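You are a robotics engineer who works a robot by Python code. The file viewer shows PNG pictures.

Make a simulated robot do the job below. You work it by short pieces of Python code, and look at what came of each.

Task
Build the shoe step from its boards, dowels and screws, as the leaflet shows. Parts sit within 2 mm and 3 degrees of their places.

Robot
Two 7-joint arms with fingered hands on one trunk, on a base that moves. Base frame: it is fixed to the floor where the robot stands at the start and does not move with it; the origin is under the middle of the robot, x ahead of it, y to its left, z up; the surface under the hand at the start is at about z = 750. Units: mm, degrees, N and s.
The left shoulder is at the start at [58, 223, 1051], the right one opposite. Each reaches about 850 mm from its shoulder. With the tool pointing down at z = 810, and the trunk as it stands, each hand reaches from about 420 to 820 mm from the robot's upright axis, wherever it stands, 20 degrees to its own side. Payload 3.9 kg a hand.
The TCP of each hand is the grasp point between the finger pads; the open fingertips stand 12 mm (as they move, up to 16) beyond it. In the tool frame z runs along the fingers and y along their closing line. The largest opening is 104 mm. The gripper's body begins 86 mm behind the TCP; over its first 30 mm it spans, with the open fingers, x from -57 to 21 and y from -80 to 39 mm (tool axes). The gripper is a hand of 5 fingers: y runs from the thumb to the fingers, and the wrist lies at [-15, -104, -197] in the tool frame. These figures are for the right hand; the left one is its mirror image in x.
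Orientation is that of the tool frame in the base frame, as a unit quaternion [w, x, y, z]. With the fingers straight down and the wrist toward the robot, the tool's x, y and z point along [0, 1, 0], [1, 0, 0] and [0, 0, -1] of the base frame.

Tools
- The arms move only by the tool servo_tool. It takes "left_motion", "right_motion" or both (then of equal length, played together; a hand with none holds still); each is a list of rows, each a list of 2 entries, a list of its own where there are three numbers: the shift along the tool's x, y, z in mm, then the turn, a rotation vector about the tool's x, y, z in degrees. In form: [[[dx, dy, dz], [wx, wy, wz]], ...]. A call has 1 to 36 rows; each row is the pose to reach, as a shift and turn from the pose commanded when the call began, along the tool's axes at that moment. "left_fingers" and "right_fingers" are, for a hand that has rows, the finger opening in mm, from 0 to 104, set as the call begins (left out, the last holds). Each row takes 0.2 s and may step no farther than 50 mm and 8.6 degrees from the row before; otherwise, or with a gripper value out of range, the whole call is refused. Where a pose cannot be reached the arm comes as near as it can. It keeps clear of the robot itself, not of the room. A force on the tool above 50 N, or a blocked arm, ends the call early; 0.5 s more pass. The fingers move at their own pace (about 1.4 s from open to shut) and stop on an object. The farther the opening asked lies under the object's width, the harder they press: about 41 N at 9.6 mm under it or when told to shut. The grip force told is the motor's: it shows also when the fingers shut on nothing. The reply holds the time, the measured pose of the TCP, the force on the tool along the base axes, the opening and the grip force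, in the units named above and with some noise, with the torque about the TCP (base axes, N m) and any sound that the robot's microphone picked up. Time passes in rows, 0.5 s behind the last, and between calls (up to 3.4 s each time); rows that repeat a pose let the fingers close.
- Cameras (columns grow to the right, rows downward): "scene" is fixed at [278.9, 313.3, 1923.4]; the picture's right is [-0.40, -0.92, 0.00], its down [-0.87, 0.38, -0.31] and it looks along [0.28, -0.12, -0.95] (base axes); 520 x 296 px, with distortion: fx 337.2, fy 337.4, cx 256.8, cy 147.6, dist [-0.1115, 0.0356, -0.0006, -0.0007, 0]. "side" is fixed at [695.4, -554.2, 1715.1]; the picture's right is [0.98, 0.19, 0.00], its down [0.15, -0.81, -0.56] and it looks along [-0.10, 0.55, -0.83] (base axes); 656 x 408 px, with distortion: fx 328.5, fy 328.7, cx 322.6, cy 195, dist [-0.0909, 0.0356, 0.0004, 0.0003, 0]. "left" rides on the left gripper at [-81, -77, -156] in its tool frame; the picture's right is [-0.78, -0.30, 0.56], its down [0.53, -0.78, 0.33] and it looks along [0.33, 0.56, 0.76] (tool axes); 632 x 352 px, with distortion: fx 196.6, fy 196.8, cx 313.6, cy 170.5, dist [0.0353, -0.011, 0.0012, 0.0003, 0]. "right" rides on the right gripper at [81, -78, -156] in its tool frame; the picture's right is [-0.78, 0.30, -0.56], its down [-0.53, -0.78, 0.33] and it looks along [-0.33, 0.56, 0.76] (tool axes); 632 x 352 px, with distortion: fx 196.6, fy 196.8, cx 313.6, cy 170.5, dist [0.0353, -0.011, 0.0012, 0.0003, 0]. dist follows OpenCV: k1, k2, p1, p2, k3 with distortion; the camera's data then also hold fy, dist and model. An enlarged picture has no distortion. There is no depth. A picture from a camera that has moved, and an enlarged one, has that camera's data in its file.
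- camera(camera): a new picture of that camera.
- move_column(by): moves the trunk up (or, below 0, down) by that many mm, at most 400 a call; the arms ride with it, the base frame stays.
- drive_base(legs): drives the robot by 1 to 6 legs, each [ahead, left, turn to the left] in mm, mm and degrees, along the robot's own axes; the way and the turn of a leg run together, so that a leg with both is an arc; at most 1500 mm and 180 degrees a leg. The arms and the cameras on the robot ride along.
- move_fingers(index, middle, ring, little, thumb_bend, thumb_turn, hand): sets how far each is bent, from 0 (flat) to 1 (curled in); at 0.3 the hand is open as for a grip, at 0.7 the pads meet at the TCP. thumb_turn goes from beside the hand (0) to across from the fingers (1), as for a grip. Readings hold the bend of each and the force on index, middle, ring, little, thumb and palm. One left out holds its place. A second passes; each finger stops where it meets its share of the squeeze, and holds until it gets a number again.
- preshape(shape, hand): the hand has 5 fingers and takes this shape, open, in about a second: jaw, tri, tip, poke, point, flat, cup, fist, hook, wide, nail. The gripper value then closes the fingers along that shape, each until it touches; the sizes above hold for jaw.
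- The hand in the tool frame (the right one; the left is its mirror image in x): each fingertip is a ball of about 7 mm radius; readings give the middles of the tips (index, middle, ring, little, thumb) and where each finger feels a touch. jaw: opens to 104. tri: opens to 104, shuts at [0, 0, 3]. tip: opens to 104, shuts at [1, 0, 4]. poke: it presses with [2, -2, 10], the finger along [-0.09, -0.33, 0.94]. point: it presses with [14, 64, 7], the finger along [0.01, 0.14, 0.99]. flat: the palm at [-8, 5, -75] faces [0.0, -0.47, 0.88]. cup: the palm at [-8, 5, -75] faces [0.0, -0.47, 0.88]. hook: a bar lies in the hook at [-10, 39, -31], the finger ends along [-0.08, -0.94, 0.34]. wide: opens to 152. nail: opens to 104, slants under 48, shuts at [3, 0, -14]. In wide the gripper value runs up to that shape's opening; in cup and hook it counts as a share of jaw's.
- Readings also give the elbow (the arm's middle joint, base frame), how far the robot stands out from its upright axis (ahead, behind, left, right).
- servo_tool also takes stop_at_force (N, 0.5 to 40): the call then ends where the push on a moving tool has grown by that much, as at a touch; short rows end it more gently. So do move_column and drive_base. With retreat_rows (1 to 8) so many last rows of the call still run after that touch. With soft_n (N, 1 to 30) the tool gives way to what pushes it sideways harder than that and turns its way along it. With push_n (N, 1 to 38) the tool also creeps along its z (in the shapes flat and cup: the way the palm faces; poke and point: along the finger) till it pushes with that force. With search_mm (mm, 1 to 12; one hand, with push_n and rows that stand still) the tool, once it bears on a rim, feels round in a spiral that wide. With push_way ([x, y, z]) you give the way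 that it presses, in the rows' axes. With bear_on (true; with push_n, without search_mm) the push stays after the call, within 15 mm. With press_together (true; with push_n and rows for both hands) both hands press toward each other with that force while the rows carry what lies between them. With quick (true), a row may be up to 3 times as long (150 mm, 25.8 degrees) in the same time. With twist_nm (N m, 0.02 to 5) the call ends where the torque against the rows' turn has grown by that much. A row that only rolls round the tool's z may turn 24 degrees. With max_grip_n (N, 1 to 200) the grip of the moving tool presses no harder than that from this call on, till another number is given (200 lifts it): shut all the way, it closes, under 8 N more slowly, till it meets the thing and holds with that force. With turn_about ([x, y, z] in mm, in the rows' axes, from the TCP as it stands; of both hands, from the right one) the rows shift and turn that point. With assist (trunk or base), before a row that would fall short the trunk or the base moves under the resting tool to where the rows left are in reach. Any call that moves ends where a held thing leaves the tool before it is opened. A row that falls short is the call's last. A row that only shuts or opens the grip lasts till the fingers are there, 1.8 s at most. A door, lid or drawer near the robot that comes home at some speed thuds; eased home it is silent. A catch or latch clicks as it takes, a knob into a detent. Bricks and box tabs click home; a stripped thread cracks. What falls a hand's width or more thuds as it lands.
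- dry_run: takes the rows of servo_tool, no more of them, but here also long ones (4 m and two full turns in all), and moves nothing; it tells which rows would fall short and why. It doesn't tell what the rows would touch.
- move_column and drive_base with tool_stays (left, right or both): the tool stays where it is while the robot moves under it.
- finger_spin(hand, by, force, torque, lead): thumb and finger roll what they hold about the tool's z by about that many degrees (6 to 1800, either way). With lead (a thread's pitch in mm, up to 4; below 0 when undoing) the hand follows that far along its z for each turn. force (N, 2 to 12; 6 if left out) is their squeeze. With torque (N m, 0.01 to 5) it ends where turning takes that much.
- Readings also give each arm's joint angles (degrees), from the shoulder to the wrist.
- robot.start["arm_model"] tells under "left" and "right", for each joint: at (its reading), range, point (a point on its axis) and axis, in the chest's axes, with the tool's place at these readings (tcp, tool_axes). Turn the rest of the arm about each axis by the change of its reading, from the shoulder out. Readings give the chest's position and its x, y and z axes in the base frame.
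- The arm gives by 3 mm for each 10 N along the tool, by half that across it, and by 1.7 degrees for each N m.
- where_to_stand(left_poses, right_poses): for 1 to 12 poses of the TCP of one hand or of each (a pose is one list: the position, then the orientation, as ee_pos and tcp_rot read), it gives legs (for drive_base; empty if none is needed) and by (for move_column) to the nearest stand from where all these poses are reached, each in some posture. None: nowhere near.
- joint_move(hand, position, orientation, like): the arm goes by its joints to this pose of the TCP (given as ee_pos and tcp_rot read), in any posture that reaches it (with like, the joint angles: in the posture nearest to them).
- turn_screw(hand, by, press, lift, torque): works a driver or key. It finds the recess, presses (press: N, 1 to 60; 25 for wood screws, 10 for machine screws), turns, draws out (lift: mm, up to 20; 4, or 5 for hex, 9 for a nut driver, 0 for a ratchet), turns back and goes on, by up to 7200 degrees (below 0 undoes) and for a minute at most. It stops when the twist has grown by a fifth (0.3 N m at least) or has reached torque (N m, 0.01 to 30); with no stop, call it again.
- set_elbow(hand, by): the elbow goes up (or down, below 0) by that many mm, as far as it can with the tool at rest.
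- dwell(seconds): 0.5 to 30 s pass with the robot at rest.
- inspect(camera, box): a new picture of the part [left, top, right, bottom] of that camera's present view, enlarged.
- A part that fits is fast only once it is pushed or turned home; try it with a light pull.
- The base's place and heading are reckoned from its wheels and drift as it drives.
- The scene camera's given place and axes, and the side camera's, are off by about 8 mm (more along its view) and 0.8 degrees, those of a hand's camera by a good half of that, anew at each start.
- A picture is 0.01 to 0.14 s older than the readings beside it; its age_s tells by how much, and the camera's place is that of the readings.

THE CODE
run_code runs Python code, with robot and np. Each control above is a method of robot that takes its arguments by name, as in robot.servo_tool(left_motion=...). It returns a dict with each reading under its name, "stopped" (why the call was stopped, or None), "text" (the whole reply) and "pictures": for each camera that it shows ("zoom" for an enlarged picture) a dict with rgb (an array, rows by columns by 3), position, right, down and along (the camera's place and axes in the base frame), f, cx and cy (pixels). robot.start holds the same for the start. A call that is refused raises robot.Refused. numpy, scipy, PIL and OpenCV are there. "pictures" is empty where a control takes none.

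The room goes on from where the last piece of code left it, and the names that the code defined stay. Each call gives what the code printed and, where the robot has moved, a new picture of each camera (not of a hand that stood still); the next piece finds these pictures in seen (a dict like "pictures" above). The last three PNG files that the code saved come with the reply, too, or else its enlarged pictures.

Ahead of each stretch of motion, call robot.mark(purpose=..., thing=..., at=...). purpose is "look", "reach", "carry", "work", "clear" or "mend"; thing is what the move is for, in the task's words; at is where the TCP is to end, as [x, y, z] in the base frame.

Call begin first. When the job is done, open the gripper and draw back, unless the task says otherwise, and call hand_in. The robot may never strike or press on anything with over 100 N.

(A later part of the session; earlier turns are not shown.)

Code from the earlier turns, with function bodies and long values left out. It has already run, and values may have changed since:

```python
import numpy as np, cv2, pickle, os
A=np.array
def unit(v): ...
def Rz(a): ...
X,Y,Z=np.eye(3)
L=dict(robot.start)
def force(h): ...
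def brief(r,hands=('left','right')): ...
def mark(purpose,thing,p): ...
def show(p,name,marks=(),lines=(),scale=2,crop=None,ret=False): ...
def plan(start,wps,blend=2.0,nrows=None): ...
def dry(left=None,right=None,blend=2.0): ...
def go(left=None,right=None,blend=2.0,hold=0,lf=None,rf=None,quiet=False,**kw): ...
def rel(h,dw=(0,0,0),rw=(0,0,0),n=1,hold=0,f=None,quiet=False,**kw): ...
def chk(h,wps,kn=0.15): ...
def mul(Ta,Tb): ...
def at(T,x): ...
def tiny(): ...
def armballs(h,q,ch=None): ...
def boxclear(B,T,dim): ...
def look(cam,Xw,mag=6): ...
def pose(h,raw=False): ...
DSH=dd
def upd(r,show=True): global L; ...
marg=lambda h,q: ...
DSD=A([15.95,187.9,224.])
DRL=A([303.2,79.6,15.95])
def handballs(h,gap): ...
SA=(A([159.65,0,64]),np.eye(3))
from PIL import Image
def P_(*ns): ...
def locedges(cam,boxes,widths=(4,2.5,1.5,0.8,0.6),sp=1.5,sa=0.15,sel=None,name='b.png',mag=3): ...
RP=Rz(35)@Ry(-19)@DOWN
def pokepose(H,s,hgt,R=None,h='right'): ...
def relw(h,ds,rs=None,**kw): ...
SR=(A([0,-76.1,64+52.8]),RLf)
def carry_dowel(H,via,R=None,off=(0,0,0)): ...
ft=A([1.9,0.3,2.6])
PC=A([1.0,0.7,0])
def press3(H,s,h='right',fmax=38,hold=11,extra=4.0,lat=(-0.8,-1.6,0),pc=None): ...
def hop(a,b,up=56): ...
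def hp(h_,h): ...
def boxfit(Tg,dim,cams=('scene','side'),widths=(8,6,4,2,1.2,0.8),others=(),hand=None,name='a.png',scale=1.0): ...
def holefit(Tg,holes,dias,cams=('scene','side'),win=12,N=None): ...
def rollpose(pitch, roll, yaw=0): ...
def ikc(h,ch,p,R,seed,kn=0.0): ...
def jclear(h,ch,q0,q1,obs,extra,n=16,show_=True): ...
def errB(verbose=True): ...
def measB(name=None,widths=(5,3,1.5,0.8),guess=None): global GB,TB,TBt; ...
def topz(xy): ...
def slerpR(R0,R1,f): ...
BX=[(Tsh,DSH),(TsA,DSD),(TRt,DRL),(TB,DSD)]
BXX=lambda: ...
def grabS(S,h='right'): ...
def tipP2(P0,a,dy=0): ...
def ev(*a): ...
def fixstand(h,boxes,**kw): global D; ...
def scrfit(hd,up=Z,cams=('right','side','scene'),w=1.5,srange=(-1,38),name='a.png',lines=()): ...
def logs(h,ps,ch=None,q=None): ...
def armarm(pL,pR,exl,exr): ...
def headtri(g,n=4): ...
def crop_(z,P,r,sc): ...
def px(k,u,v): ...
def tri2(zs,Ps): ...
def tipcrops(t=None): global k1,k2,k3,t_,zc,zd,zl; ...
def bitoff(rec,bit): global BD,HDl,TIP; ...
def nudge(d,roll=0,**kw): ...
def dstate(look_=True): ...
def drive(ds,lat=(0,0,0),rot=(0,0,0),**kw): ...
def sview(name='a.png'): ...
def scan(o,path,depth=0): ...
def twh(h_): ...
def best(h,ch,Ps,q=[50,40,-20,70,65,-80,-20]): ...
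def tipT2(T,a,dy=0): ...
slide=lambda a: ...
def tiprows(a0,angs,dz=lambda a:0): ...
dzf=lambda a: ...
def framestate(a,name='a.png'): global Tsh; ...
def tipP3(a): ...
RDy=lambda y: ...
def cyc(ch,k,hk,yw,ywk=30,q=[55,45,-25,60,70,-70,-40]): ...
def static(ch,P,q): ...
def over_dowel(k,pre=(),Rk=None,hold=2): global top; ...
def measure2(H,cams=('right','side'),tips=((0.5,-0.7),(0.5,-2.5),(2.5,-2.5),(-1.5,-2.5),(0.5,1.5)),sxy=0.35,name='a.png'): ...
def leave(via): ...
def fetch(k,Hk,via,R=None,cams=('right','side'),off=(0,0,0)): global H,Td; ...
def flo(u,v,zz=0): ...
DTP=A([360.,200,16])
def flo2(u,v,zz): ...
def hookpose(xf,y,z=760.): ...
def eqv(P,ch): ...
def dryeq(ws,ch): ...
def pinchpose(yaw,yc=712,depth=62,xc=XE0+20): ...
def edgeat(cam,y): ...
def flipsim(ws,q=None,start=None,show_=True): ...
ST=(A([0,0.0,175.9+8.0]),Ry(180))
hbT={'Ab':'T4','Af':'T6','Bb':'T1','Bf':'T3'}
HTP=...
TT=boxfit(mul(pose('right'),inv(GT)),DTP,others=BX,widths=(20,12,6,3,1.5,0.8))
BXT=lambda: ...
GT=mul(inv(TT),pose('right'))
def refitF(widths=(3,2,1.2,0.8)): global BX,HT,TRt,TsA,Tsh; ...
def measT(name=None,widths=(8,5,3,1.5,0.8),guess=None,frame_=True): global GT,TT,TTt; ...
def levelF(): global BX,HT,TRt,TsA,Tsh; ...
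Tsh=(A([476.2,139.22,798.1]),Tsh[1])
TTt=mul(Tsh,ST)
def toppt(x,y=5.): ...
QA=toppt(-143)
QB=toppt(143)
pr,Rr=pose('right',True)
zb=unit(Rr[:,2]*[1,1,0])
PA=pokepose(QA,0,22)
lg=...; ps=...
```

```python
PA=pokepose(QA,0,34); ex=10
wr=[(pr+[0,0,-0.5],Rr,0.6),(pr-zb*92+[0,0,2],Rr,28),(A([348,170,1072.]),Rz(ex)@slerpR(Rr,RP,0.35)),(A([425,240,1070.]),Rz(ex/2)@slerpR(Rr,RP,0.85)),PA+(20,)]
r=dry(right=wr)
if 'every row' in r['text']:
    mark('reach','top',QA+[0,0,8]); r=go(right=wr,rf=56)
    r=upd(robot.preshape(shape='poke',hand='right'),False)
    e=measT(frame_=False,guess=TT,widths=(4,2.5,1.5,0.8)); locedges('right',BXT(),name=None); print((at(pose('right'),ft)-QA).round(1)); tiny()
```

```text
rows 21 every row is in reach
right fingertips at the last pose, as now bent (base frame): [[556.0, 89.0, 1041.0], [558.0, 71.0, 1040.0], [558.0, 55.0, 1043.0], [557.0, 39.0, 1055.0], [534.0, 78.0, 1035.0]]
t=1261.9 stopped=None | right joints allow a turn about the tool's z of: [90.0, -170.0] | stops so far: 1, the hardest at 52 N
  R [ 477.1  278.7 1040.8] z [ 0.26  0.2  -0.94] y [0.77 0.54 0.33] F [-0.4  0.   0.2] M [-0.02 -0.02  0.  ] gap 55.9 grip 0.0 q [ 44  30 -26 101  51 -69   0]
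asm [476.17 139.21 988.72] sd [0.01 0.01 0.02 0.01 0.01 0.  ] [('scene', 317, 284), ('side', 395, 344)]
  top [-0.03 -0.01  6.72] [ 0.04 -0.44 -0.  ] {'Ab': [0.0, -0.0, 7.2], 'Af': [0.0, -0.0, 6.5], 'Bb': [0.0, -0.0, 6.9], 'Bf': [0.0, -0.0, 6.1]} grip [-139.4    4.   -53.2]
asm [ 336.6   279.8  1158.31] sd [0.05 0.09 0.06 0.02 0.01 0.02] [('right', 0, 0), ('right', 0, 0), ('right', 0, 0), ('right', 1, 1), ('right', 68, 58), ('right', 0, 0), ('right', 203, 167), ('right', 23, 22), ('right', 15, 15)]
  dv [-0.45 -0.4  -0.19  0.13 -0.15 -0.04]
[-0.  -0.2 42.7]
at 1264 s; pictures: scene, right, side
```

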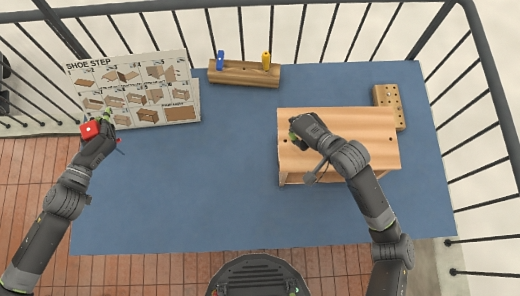

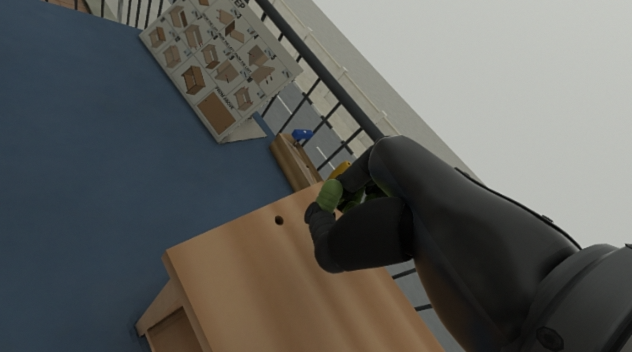

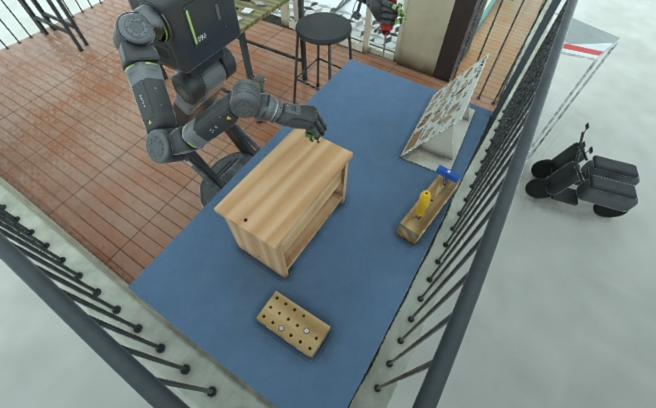

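```python
import types
fn=[k for k,v in globals().items() if isinstance(v,types.FunctionType)]
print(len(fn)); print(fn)
P_('press3','measT','toppt','refitF','levelF','BXT')
```

```text
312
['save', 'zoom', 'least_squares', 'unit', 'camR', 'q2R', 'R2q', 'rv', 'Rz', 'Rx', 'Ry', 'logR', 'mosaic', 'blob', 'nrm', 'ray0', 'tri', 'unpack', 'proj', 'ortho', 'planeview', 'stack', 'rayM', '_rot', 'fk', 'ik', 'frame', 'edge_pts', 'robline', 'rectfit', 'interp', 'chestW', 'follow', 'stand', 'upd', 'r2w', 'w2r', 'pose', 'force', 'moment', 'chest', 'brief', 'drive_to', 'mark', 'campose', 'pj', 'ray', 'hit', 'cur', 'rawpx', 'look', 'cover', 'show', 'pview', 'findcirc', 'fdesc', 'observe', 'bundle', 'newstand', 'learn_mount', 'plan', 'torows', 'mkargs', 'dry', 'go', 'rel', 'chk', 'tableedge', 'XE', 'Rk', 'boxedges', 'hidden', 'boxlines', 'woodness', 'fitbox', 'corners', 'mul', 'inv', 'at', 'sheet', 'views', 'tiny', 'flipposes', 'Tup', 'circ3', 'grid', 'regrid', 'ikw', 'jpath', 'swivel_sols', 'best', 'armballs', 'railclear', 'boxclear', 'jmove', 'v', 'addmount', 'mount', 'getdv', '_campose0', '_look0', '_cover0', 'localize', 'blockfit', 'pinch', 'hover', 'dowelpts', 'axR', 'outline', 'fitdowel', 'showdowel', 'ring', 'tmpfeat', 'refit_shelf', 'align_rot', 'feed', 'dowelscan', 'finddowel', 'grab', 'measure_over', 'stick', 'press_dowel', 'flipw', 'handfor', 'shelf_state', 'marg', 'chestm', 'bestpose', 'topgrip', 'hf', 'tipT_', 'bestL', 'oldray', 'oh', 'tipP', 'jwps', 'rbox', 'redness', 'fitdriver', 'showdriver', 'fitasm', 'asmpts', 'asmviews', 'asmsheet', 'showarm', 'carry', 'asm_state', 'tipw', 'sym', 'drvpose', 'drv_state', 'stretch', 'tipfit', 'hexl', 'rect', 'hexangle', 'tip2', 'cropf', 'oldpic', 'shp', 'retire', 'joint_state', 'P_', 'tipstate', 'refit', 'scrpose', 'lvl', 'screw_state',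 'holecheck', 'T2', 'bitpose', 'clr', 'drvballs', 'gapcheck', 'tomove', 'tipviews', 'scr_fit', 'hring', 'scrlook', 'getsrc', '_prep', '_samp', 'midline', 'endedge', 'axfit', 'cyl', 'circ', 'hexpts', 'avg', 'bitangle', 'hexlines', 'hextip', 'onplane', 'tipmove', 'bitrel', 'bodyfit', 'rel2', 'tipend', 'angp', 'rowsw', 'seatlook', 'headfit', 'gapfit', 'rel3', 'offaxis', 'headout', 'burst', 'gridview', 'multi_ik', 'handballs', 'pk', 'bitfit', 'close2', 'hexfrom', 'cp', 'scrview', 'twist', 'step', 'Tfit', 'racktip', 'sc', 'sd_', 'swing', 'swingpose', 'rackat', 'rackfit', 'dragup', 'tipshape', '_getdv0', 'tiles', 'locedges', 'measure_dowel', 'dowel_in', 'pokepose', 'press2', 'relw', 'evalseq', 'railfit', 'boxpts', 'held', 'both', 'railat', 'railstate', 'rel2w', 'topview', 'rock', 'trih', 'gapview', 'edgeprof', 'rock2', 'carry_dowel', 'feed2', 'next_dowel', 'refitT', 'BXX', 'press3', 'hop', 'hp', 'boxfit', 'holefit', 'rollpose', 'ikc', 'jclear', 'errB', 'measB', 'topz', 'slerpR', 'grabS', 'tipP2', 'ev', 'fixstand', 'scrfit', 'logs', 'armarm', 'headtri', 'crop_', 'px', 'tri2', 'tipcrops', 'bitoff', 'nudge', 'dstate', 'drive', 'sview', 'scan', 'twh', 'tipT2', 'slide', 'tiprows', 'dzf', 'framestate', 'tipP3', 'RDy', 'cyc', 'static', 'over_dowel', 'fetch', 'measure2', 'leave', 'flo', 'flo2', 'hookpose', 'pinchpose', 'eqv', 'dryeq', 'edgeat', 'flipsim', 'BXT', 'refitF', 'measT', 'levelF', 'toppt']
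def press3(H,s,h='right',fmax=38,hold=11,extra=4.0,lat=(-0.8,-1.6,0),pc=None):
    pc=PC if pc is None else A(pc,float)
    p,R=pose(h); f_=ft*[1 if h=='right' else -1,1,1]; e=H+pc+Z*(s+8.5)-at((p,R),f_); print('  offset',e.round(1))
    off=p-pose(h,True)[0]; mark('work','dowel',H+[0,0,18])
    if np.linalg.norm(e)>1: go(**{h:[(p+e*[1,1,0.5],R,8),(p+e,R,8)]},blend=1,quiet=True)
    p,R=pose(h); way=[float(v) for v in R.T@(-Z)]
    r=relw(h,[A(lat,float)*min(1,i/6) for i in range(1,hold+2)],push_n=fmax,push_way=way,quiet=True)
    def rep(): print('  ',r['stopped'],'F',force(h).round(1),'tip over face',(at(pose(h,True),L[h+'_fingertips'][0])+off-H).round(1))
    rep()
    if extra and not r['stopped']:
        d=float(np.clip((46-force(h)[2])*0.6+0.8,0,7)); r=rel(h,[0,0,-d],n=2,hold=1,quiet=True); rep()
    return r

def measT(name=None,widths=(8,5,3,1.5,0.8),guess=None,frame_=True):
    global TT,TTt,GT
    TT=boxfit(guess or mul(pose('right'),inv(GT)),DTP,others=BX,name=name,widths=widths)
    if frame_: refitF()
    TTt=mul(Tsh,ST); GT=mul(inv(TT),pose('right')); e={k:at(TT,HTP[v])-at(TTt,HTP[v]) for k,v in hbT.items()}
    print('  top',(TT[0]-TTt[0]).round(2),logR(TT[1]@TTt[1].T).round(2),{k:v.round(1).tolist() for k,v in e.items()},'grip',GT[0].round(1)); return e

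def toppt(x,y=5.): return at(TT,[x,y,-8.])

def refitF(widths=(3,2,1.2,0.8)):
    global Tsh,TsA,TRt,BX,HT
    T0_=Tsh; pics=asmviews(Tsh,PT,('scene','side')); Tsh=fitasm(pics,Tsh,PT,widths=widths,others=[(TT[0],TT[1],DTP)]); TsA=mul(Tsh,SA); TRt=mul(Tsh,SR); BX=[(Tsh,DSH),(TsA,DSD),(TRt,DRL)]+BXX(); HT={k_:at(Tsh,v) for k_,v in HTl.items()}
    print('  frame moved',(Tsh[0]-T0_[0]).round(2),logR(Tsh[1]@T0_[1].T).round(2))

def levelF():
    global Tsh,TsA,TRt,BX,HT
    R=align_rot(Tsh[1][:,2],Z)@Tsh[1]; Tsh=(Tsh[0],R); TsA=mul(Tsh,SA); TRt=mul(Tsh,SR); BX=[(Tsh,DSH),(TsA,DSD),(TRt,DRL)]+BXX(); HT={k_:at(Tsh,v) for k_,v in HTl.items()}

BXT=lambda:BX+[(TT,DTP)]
at 1264 s; pictures: none, as the robot has not moved
```

```python
P_('go','rel','relw','plan','torows','mkargs','pose','force','brief','pokepose','press2','mark','upd','dry','chk')
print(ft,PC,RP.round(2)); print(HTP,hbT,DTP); print(pose('right'),pose('right',True)); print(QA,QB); brief()
print({k:at(TT,HTP[v]).round(1) for k,v in hbT.items()})
```

```text
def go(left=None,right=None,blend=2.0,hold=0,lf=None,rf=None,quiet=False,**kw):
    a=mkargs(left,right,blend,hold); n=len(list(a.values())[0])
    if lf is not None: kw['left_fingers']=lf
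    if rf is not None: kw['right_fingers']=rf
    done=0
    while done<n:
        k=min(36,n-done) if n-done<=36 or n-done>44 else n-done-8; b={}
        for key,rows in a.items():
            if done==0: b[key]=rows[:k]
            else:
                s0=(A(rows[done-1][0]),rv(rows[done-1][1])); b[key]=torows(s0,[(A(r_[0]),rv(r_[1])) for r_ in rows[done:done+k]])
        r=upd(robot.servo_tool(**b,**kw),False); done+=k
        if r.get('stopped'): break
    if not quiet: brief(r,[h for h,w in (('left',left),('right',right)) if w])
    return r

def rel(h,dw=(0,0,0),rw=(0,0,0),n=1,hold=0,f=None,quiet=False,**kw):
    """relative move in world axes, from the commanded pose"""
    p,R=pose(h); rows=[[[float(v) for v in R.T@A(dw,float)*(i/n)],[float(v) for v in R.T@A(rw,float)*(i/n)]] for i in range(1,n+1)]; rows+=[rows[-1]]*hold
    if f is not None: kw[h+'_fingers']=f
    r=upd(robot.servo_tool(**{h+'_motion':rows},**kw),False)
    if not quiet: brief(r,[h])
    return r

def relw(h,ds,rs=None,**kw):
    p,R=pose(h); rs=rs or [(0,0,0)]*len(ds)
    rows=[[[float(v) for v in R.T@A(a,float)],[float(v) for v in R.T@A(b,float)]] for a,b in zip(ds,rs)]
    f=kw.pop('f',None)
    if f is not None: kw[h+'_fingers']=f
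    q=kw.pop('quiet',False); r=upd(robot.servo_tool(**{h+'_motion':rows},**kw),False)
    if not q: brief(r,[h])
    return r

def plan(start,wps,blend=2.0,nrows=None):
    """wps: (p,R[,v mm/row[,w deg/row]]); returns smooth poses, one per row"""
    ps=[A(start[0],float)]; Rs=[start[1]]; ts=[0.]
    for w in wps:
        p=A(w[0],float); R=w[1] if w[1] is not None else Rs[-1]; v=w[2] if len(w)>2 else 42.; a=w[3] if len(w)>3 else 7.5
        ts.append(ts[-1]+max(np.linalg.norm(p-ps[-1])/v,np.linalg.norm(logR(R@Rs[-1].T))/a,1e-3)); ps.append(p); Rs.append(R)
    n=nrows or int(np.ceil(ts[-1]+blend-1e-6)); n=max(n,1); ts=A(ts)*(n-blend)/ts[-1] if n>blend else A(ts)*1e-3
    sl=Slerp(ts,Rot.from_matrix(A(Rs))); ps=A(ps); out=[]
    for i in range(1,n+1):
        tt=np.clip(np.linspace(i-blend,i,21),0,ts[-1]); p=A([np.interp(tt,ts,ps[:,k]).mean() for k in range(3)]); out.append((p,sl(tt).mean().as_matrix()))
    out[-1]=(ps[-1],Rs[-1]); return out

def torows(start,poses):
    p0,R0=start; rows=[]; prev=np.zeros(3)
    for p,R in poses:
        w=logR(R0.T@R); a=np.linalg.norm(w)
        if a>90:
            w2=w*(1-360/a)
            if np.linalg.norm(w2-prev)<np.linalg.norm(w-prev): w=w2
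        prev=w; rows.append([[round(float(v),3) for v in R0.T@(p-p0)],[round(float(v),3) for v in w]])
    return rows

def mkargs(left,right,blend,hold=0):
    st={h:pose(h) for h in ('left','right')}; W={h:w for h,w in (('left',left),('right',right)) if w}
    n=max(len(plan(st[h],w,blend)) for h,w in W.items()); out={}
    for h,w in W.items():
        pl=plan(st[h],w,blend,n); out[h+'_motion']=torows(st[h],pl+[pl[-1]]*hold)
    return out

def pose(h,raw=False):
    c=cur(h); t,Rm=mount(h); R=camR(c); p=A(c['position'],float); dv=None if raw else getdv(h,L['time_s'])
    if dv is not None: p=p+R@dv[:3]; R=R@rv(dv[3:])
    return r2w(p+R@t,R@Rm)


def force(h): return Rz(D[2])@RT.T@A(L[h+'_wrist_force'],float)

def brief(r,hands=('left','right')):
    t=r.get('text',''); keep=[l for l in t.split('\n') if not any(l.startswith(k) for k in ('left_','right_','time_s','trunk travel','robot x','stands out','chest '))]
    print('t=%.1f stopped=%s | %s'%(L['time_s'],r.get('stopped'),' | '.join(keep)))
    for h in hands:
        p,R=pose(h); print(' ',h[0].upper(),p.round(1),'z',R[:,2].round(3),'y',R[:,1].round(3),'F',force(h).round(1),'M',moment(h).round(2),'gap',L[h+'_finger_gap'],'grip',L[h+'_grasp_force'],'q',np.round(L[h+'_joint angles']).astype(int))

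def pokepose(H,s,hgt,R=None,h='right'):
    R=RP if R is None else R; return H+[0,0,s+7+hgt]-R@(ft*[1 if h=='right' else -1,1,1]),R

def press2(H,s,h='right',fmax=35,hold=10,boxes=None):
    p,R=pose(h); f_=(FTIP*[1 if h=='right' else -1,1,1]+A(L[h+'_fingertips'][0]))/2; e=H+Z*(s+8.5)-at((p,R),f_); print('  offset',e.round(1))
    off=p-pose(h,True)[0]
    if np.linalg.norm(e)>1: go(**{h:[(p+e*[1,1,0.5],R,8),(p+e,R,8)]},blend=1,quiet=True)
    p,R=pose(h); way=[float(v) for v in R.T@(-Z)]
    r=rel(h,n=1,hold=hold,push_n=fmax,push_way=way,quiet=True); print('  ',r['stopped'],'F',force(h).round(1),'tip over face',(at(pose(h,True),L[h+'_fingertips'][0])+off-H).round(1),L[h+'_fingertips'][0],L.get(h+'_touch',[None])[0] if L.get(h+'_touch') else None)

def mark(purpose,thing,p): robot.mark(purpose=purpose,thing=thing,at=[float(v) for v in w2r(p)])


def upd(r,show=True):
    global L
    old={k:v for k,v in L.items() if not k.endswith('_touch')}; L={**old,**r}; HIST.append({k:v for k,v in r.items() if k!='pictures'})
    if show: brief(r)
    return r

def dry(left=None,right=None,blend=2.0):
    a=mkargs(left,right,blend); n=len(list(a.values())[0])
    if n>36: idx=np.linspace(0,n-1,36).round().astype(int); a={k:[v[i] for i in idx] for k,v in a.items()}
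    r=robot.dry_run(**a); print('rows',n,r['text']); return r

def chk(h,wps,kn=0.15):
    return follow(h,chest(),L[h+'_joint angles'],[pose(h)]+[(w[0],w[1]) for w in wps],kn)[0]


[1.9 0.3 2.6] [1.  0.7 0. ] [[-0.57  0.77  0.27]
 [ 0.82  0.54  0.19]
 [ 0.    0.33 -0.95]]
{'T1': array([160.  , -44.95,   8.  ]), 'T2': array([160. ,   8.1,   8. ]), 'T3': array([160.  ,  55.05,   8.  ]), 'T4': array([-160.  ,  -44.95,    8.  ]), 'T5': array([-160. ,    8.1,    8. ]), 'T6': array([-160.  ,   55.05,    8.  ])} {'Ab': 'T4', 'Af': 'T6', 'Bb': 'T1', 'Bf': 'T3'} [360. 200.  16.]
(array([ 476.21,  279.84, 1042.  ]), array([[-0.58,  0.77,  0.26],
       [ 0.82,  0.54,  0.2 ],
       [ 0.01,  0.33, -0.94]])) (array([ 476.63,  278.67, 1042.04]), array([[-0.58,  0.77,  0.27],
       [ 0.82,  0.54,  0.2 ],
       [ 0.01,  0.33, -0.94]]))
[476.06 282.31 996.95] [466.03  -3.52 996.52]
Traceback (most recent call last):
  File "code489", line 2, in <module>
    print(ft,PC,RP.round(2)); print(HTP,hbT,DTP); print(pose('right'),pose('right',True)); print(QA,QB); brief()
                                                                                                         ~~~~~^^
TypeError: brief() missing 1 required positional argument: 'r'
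at 1264 s; pictures: none, as the robot has not moved
```

```python
brief({}); print({k:at(TT,HTP[v]).round(1) for k,v in hbT.items()}); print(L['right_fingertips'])
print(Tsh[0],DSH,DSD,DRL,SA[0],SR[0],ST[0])
e=measT(frame_=False,guess=TT)
pics=look(('scene','side')) if False else None
P_('look','show','views','sheet','asmviews')
```

```text
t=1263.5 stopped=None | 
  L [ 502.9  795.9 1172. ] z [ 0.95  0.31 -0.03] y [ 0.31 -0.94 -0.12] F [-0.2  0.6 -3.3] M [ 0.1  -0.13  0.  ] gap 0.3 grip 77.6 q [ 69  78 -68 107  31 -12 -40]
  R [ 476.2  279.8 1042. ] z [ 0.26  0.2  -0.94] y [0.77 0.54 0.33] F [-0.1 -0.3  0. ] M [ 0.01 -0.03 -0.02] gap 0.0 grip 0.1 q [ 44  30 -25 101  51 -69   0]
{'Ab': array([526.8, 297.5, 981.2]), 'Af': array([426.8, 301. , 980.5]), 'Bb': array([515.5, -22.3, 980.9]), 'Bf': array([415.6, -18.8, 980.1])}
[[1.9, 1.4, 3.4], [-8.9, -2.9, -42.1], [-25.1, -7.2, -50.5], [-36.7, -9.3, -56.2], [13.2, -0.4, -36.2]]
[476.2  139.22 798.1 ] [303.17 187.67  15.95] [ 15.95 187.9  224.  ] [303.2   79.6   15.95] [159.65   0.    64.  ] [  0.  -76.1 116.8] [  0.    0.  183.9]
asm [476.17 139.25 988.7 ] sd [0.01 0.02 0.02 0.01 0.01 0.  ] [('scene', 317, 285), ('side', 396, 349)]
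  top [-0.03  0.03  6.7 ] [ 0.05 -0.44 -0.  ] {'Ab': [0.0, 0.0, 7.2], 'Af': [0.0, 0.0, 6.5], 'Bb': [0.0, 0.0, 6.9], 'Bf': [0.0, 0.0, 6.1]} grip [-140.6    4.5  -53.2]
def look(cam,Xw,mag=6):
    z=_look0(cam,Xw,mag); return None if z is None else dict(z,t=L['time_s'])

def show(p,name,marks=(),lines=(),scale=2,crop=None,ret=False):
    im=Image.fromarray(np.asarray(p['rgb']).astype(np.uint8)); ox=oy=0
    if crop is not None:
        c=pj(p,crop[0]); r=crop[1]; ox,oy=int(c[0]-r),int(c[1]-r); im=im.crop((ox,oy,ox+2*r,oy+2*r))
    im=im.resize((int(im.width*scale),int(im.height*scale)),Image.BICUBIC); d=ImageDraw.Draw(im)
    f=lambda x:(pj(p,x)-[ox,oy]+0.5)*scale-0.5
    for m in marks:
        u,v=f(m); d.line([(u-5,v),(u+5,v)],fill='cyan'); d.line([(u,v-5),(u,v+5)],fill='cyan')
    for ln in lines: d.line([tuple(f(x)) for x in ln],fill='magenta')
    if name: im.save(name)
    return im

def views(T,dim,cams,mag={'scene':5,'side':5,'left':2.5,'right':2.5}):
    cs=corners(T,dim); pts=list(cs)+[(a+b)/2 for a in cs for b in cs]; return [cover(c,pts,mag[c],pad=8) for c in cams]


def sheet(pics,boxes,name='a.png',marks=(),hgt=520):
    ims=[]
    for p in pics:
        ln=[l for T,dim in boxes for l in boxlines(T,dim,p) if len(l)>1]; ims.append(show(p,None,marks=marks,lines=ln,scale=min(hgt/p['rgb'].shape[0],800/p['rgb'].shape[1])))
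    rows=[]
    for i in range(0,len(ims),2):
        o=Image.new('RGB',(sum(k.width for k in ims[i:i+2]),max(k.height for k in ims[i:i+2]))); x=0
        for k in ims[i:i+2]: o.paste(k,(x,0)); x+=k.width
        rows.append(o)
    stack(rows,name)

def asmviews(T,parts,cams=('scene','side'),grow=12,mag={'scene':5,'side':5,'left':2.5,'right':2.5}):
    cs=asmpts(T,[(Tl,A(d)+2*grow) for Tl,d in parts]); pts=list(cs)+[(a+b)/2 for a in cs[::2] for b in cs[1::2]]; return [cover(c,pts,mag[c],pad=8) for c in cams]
at 1264 s; pictures: 5717_zoom.png, 5718_zoom.png, 5719_zoom.png
```

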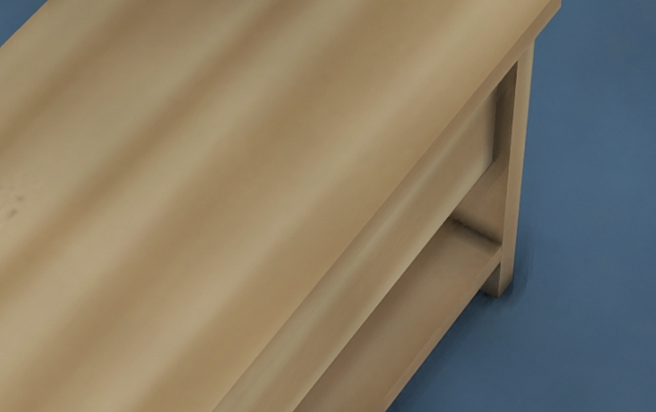

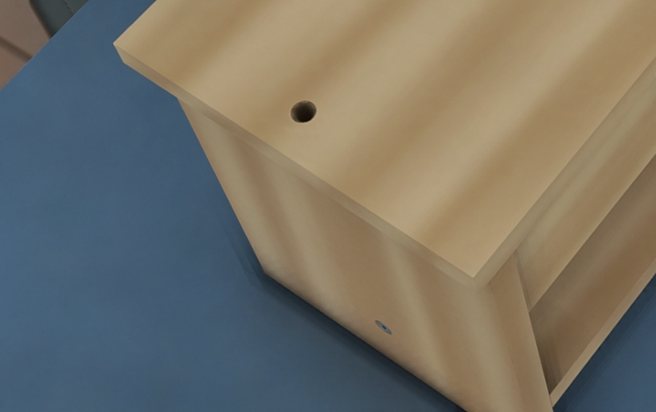

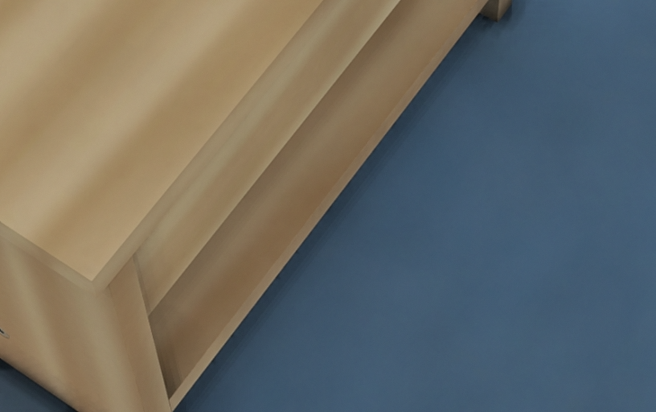

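```python
def press4(H,h='right',fmax=38,hold=11,extra=True,lat=(-0.8,-1.6,0),top=46):
    p,R=pose(h); e=H+PC+Z*8.5-at((p,R),ft); print('  offset',e.round(1))
    off=p-pose(h,True)[0]; mark('work','top',H+[0,0,4])
    if np.linalg.norm(e)>1: go(**{h:[(p+e*[1,1,0.75],R,20),(p+e,R,8)]},blend=1,quiet=True)
    p,R=pose(h); way=[float(v) for v in R.T@(-Z)]
    r=relw(h,[A(lat,float)*min(1,i/6) for i in range(1,hold+2)],push_n=fmax,push_way=way,quiet=True)
    def rep(): print('  ',r['stopped'],r.get('heard'),'F',force(h).round(1),'tip over face',(at(pose(h,True),L[h+'_fingertips'][0])+off-H).round(1))
    rep()
    if extra and not r['stopped']:
        d=float(np.clip((top-force(h)[2])*0.6+0.8,0,7)); r=rel(h,[0,0,-d],n=2,hold=1,quiet=True); rep()
    return r
r=press4(QA)
e=measT(frame_=False,guess=TT)
```

```text
offset [  1.    0.9 -34.2]
   None None F [-4.6 -2.1 37.2] tip over face [ 0.1  3.6 -0.3]
   None None F [-4.8 -2.2 45.6] tip over face [ 0.7  2.2 -0.7]
asm [476.3  139.53 985.04] sd [0.01 0.01 0.02 0.01 0.01 0.  ] [('scene', 318, 292), ('side', 346, 302)]
  top [0.1  0.31 3.04] [-0.89  0.11 -0.01] {'Ab': [0.1, 0.2, 0.5], 'Af': [0.1, 0.2, 0.6], 'Bb': [0.1, 0.2, 5.5], 'Bf': [0.1, 0.2, 5.6]} grip [-140.3    5.9  -15.8]
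at 1269 s; pictures: scene, right, left, side, 5735_zoom.png, 5736_zoom.png, 5737_zoom.png
```

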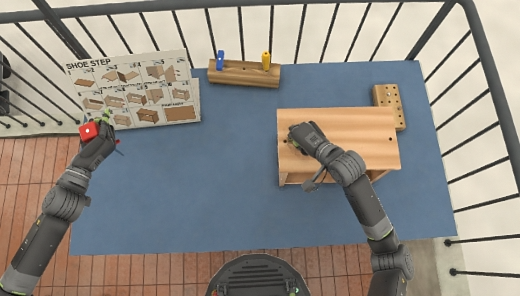

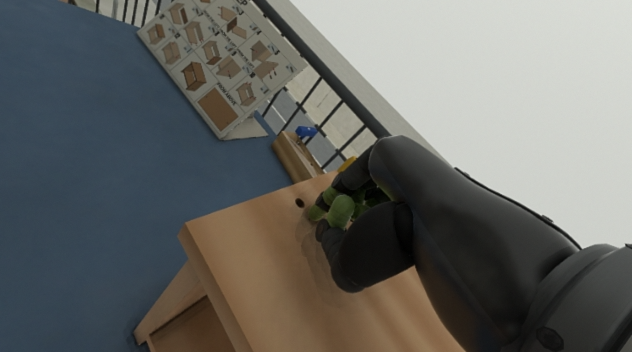

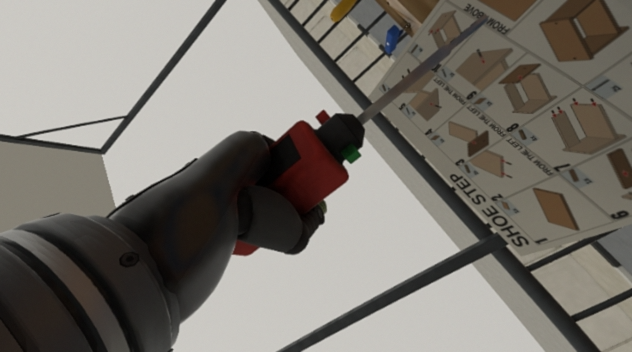

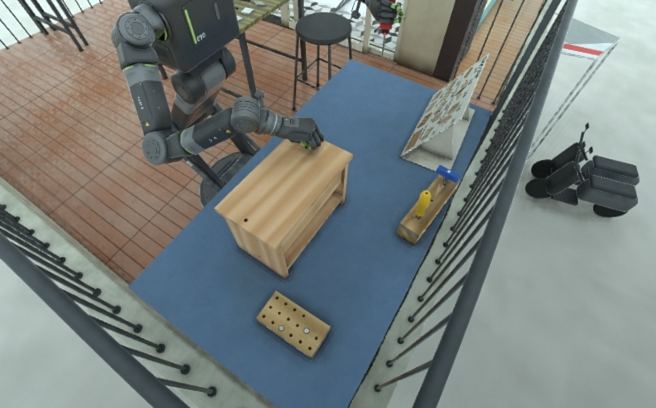

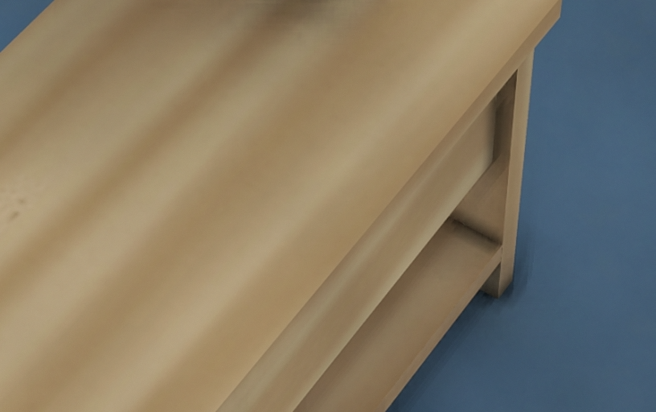

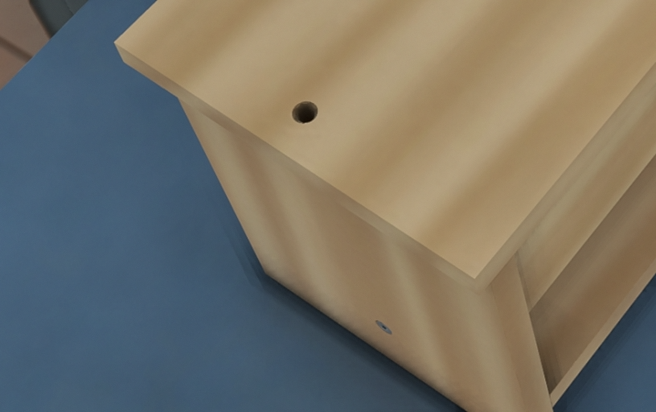

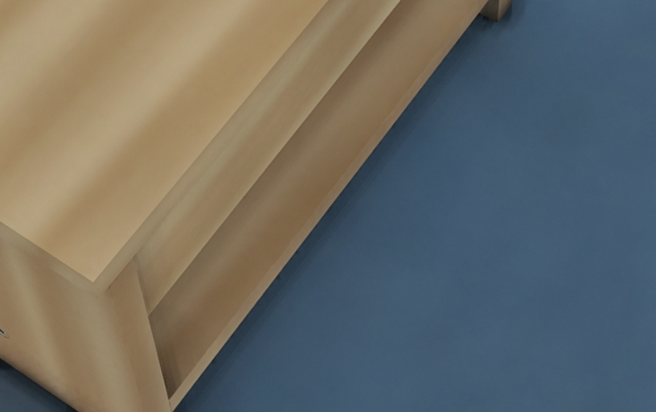

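```python
QB=toppt(143); print(QB)
pB,RB_=pokepose(QB,0,14)
print(pB)
mark('reach','top',pB)
rel('right',[0,0,44],n=3,quiet=True); print(force('right').round(1),pose('right')[0].round(1))
p,R=pose('right')
wp=[(p+[0,-40,12],RP),(pB+[0,40,14],RP),(pB,RP,20)]
r=dry(right=wp); print(chk('right',wp))
```

```text
[466.3   -3.07 995.29]
[ 466.47   -5.27 1018.65]
[-1.3 -0.2  0.3] [ 478.5  280.3 1009.8]
rows 11 every row is in reach
right fingertips at the last pose, as now bent (base frame): [[432.0, -179.0, 1015.0], [416.0, -195.0, 1061.0], [414.0, -212.0, 1068.0], [413.0, -225.0, 1074.0], [415.0, -180.0, 1056.0]]
   0 err 0.0 marg 44 [ 43.  34. -32. 100.  52. -62.   1.] elbow [ 125.   24. 1032.] wrist [ 355.  173. 1162.]
   1 err 0.0 marg 44 [ 44.  39. -30. 100.  58. -61.  -2.] elbow [ 115.   -2. 1047.] wrist [ 354.  134. 1174.]
   2 err 0.0 marg 45 [ 39.  57. -18.  83.  89. -61. -34.] elbow [  53.  -75. 1094.] wrist [ 342.  -71. 1185.]
   3 err 0.0 marg 52 [ 39.  57. -16.  76.  93. -63. -42.] elbow [  51.  -75. 1093.] wrist [ 342. -111. 1171.]
0.004238037154169565
at 1271 s; pictures: scene, right, left, side
```

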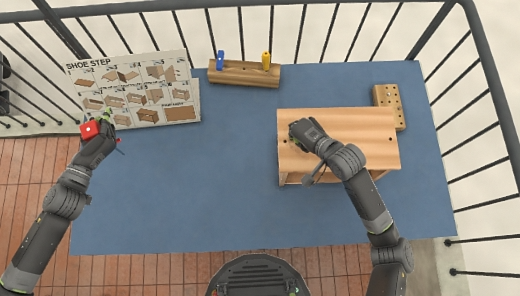

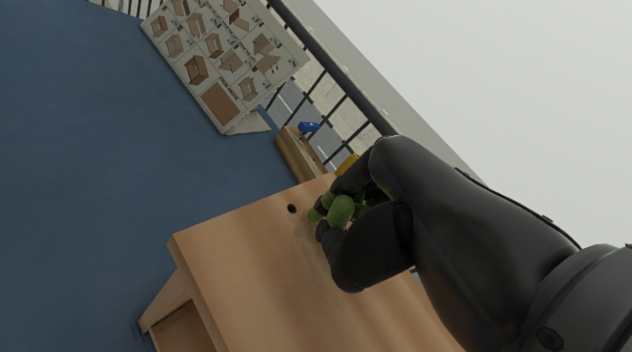

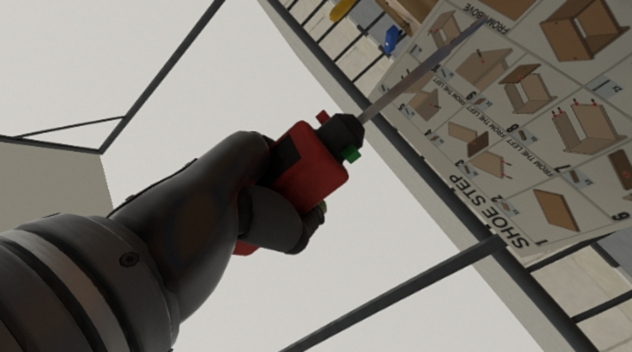

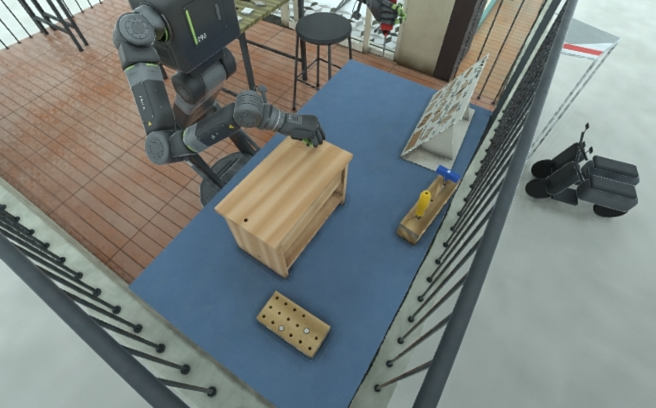

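```python
r=go(right=wp,quiet=True)
r=press4(QB)
e=measT(frame_=False,guess=(TT[0]-[0,0,2.5],TTt[1]))
```

```text
offset [  2.7   2.8 -12. ]
   None None F [-5.6  1.9 37.8] tip over face [1.4 2.3 1.5]
   None None F [-7.   1.7 44.2] tip over face [ 1.1  2.8 -0.9]
asm [476.39 139.21 982.27] sd [0.01 0.02 0.02 0.01 0.01 0.  ] [('scene', 368, 326), ('side', 348, 314)]
  top [ 0.19 -0.01  0.27] [0.12 0.05 0.01] {'Ab': [0.2, 0.0, 0.6], 'Af': [0.2, -0.0, 0.7], 'Bb': [0.2, 0.0, -0.1], 'Bf': [0.2, -0.0, -0.0]} grip [143.2   4.6 -14.9]
at 1278 s; pictures: scene, right, left, side, 5762_zoom.png, 5763_zoom.png, 5764_zoom.png
```

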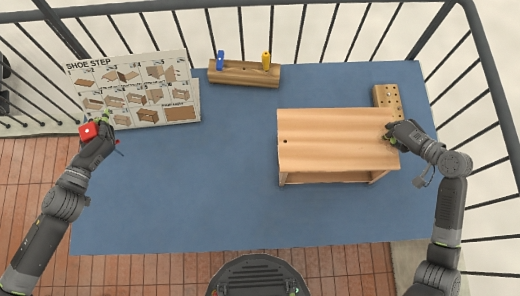

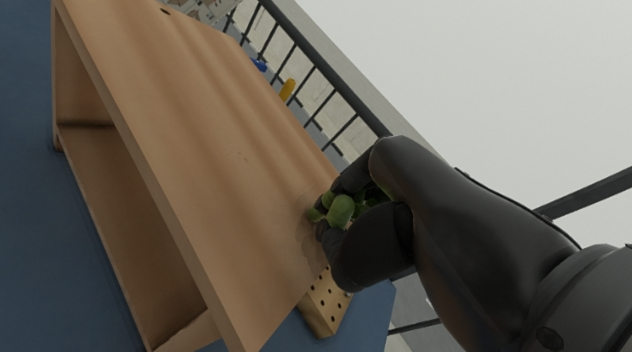

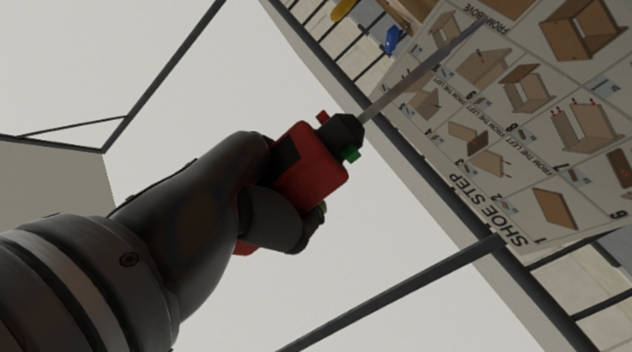

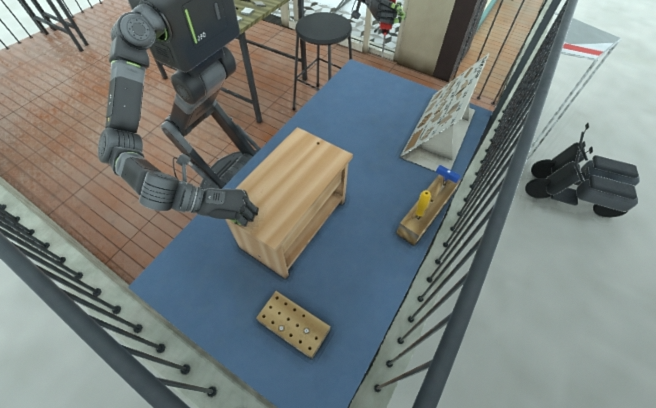

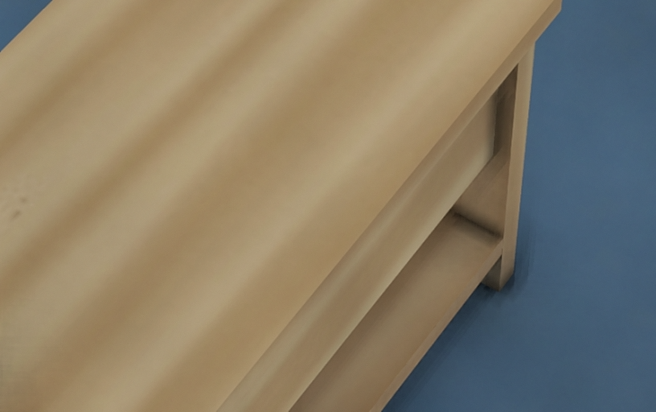

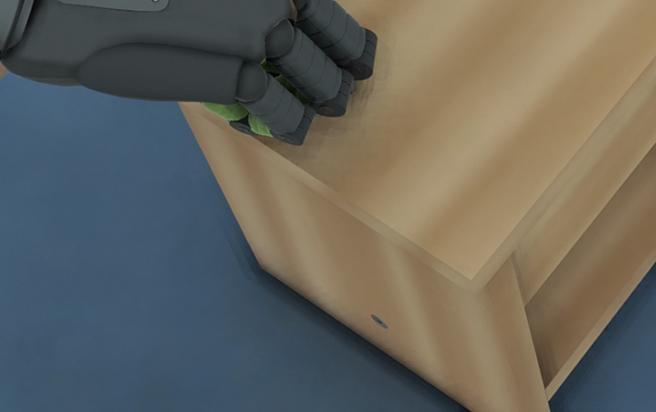

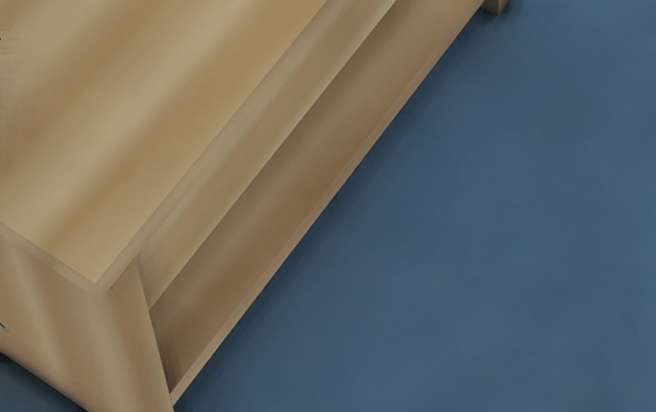

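```python
P_('gapview','tiles','pview','planeview')
ims=[]
for cam,P,mag in (('side',at(TTt,[-160,-94,8]),6),('right',at(TTt,[-160,94,8]),5),('scene',at(TTt,[-160,94,8]),6),('scene',at(TTt,[160,94,8]),6)):
    z=look(cam,P,mag)
    if z is None: print(cam,'none'); continue
    ims.append(show(z,None,scale=4,crop=(P,60)))
o=Image.new('RGB',(960,960))
for i,im in enumerate(ims): o.paste(im,((i%2)*480,(i//2)*480))
o.save('a.png')
```

```text
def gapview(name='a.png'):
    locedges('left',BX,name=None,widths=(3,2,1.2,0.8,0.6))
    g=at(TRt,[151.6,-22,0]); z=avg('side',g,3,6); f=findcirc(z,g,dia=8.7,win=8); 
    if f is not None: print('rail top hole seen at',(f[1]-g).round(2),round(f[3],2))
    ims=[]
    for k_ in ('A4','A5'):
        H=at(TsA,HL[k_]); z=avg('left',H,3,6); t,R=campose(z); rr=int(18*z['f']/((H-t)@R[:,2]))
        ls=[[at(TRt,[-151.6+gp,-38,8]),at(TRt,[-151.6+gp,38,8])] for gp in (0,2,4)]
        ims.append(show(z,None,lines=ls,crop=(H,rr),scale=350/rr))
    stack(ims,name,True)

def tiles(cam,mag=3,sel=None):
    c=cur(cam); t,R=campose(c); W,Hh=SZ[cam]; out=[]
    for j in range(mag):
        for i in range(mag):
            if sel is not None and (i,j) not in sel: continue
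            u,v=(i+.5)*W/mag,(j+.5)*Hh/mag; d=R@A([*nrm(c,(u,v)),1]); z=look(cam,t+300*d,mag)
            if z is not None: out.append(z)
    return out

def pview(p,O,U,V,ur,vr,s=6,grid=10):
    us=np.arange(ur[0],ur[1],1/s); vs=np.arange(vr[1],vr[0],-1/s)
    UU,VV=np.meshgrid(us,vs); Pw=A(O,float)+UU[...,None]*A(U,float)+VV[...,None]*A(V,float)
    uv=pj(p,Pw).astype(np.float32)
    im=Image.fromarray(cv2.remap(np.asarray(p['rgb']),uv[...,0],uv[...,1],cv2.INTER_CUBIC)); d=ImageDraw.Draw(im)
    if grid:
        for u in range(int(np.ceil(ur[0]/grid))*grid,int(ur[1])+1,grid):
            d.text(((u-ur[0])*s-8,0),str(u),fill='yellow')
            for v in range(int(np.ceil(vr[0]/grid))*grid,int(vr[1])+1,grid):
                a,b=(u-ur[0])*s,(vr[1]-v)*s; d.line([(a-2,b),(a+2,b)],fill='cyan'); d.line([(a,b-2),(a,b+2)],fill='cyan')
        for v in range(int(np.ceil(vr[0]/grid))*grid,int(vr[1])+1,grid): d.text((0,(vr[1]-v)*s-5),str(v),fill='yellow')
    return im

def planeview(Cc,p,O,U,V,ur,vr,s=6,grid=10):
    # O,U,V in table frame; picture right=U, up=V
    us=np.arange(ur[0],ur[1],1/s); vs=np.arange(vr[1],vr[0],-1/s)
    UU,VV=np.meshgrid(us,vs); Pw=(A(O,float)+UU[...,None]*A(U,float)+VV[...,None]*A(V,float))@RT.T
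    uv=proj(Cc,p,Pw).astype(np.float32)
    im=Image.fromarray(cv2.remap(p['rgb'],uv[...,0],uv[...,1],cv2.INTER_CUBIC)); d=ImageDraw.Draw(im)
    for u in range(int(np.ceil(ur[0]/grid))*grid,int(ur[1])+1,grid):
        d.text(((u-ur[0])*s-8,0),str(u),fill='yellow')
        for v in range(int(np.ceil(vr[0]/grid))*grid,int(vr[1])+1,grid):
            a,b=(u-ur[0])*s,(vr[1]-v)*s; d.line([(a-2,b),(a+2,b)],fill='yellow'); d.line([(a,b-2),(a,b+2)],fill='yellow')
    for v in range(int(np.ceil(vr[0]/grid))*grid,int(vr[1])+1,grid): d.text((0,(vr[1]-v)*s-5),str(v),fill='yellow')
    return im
at 1278 s; pictures: a.png
```

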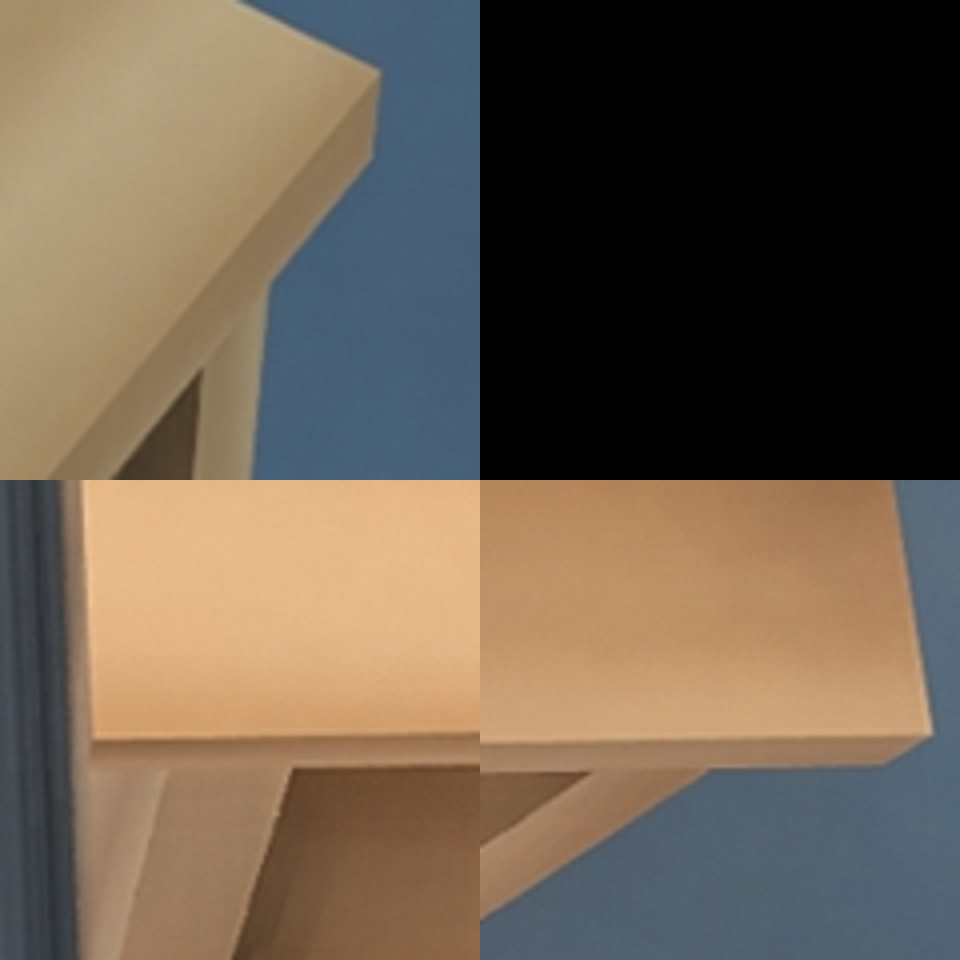

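```python
QA=toppt(-148); pA,_=pokepose(QA,0,12)
mark('reach','top',pA)
rel('right',[0,0,43],n=3,quiet=True); print(force('right').round(1),pose('right')[0].round(1))
p,R=pose('right')
wp=[(p+[0,40,12],RP),(pA+[0,-40,12],RP),(pA+PC,RP,20)]
r=go(right=wp,quiet=True)
r=press4(QA,hold=9)
e=measT(frame_=False,guess=TT)
```

```text
[ 0.7  0.1 -0.4] [ 469.8   -4.1 1008.9]
  offset [ -2.5  -0.4 -10.7]
   None None F [-5.3 -1.8 36.9] tip over face [-4.6 -1.1  3.9]
   None None F [-7.8 -4.2 45.4] tip over face [-3.6 -0.   2.8]
asm [476.52 139.26 982.06] sd [0.01 0.02 0.02 0.01 0.01 0.  ] [('scene', 316, 288), ('side', 356, 315)]
  top [0.32 0.04 0.06] [ 0.02  0.08 -0.01] {'Ab': [0.3, 0.0, 0.0], 'Af': [0.3, 0.1, 0.2], 'Bb': [0.3, 0.0, -0.0], 'Bf': [0.3, 0.1, 0.1]} grip [-145.5    8.3  -15. ]
at 1286 s; pictures: scene, right, side, 5791_zoom.png, 5792_zoom.png, 5793_zoom.png
```

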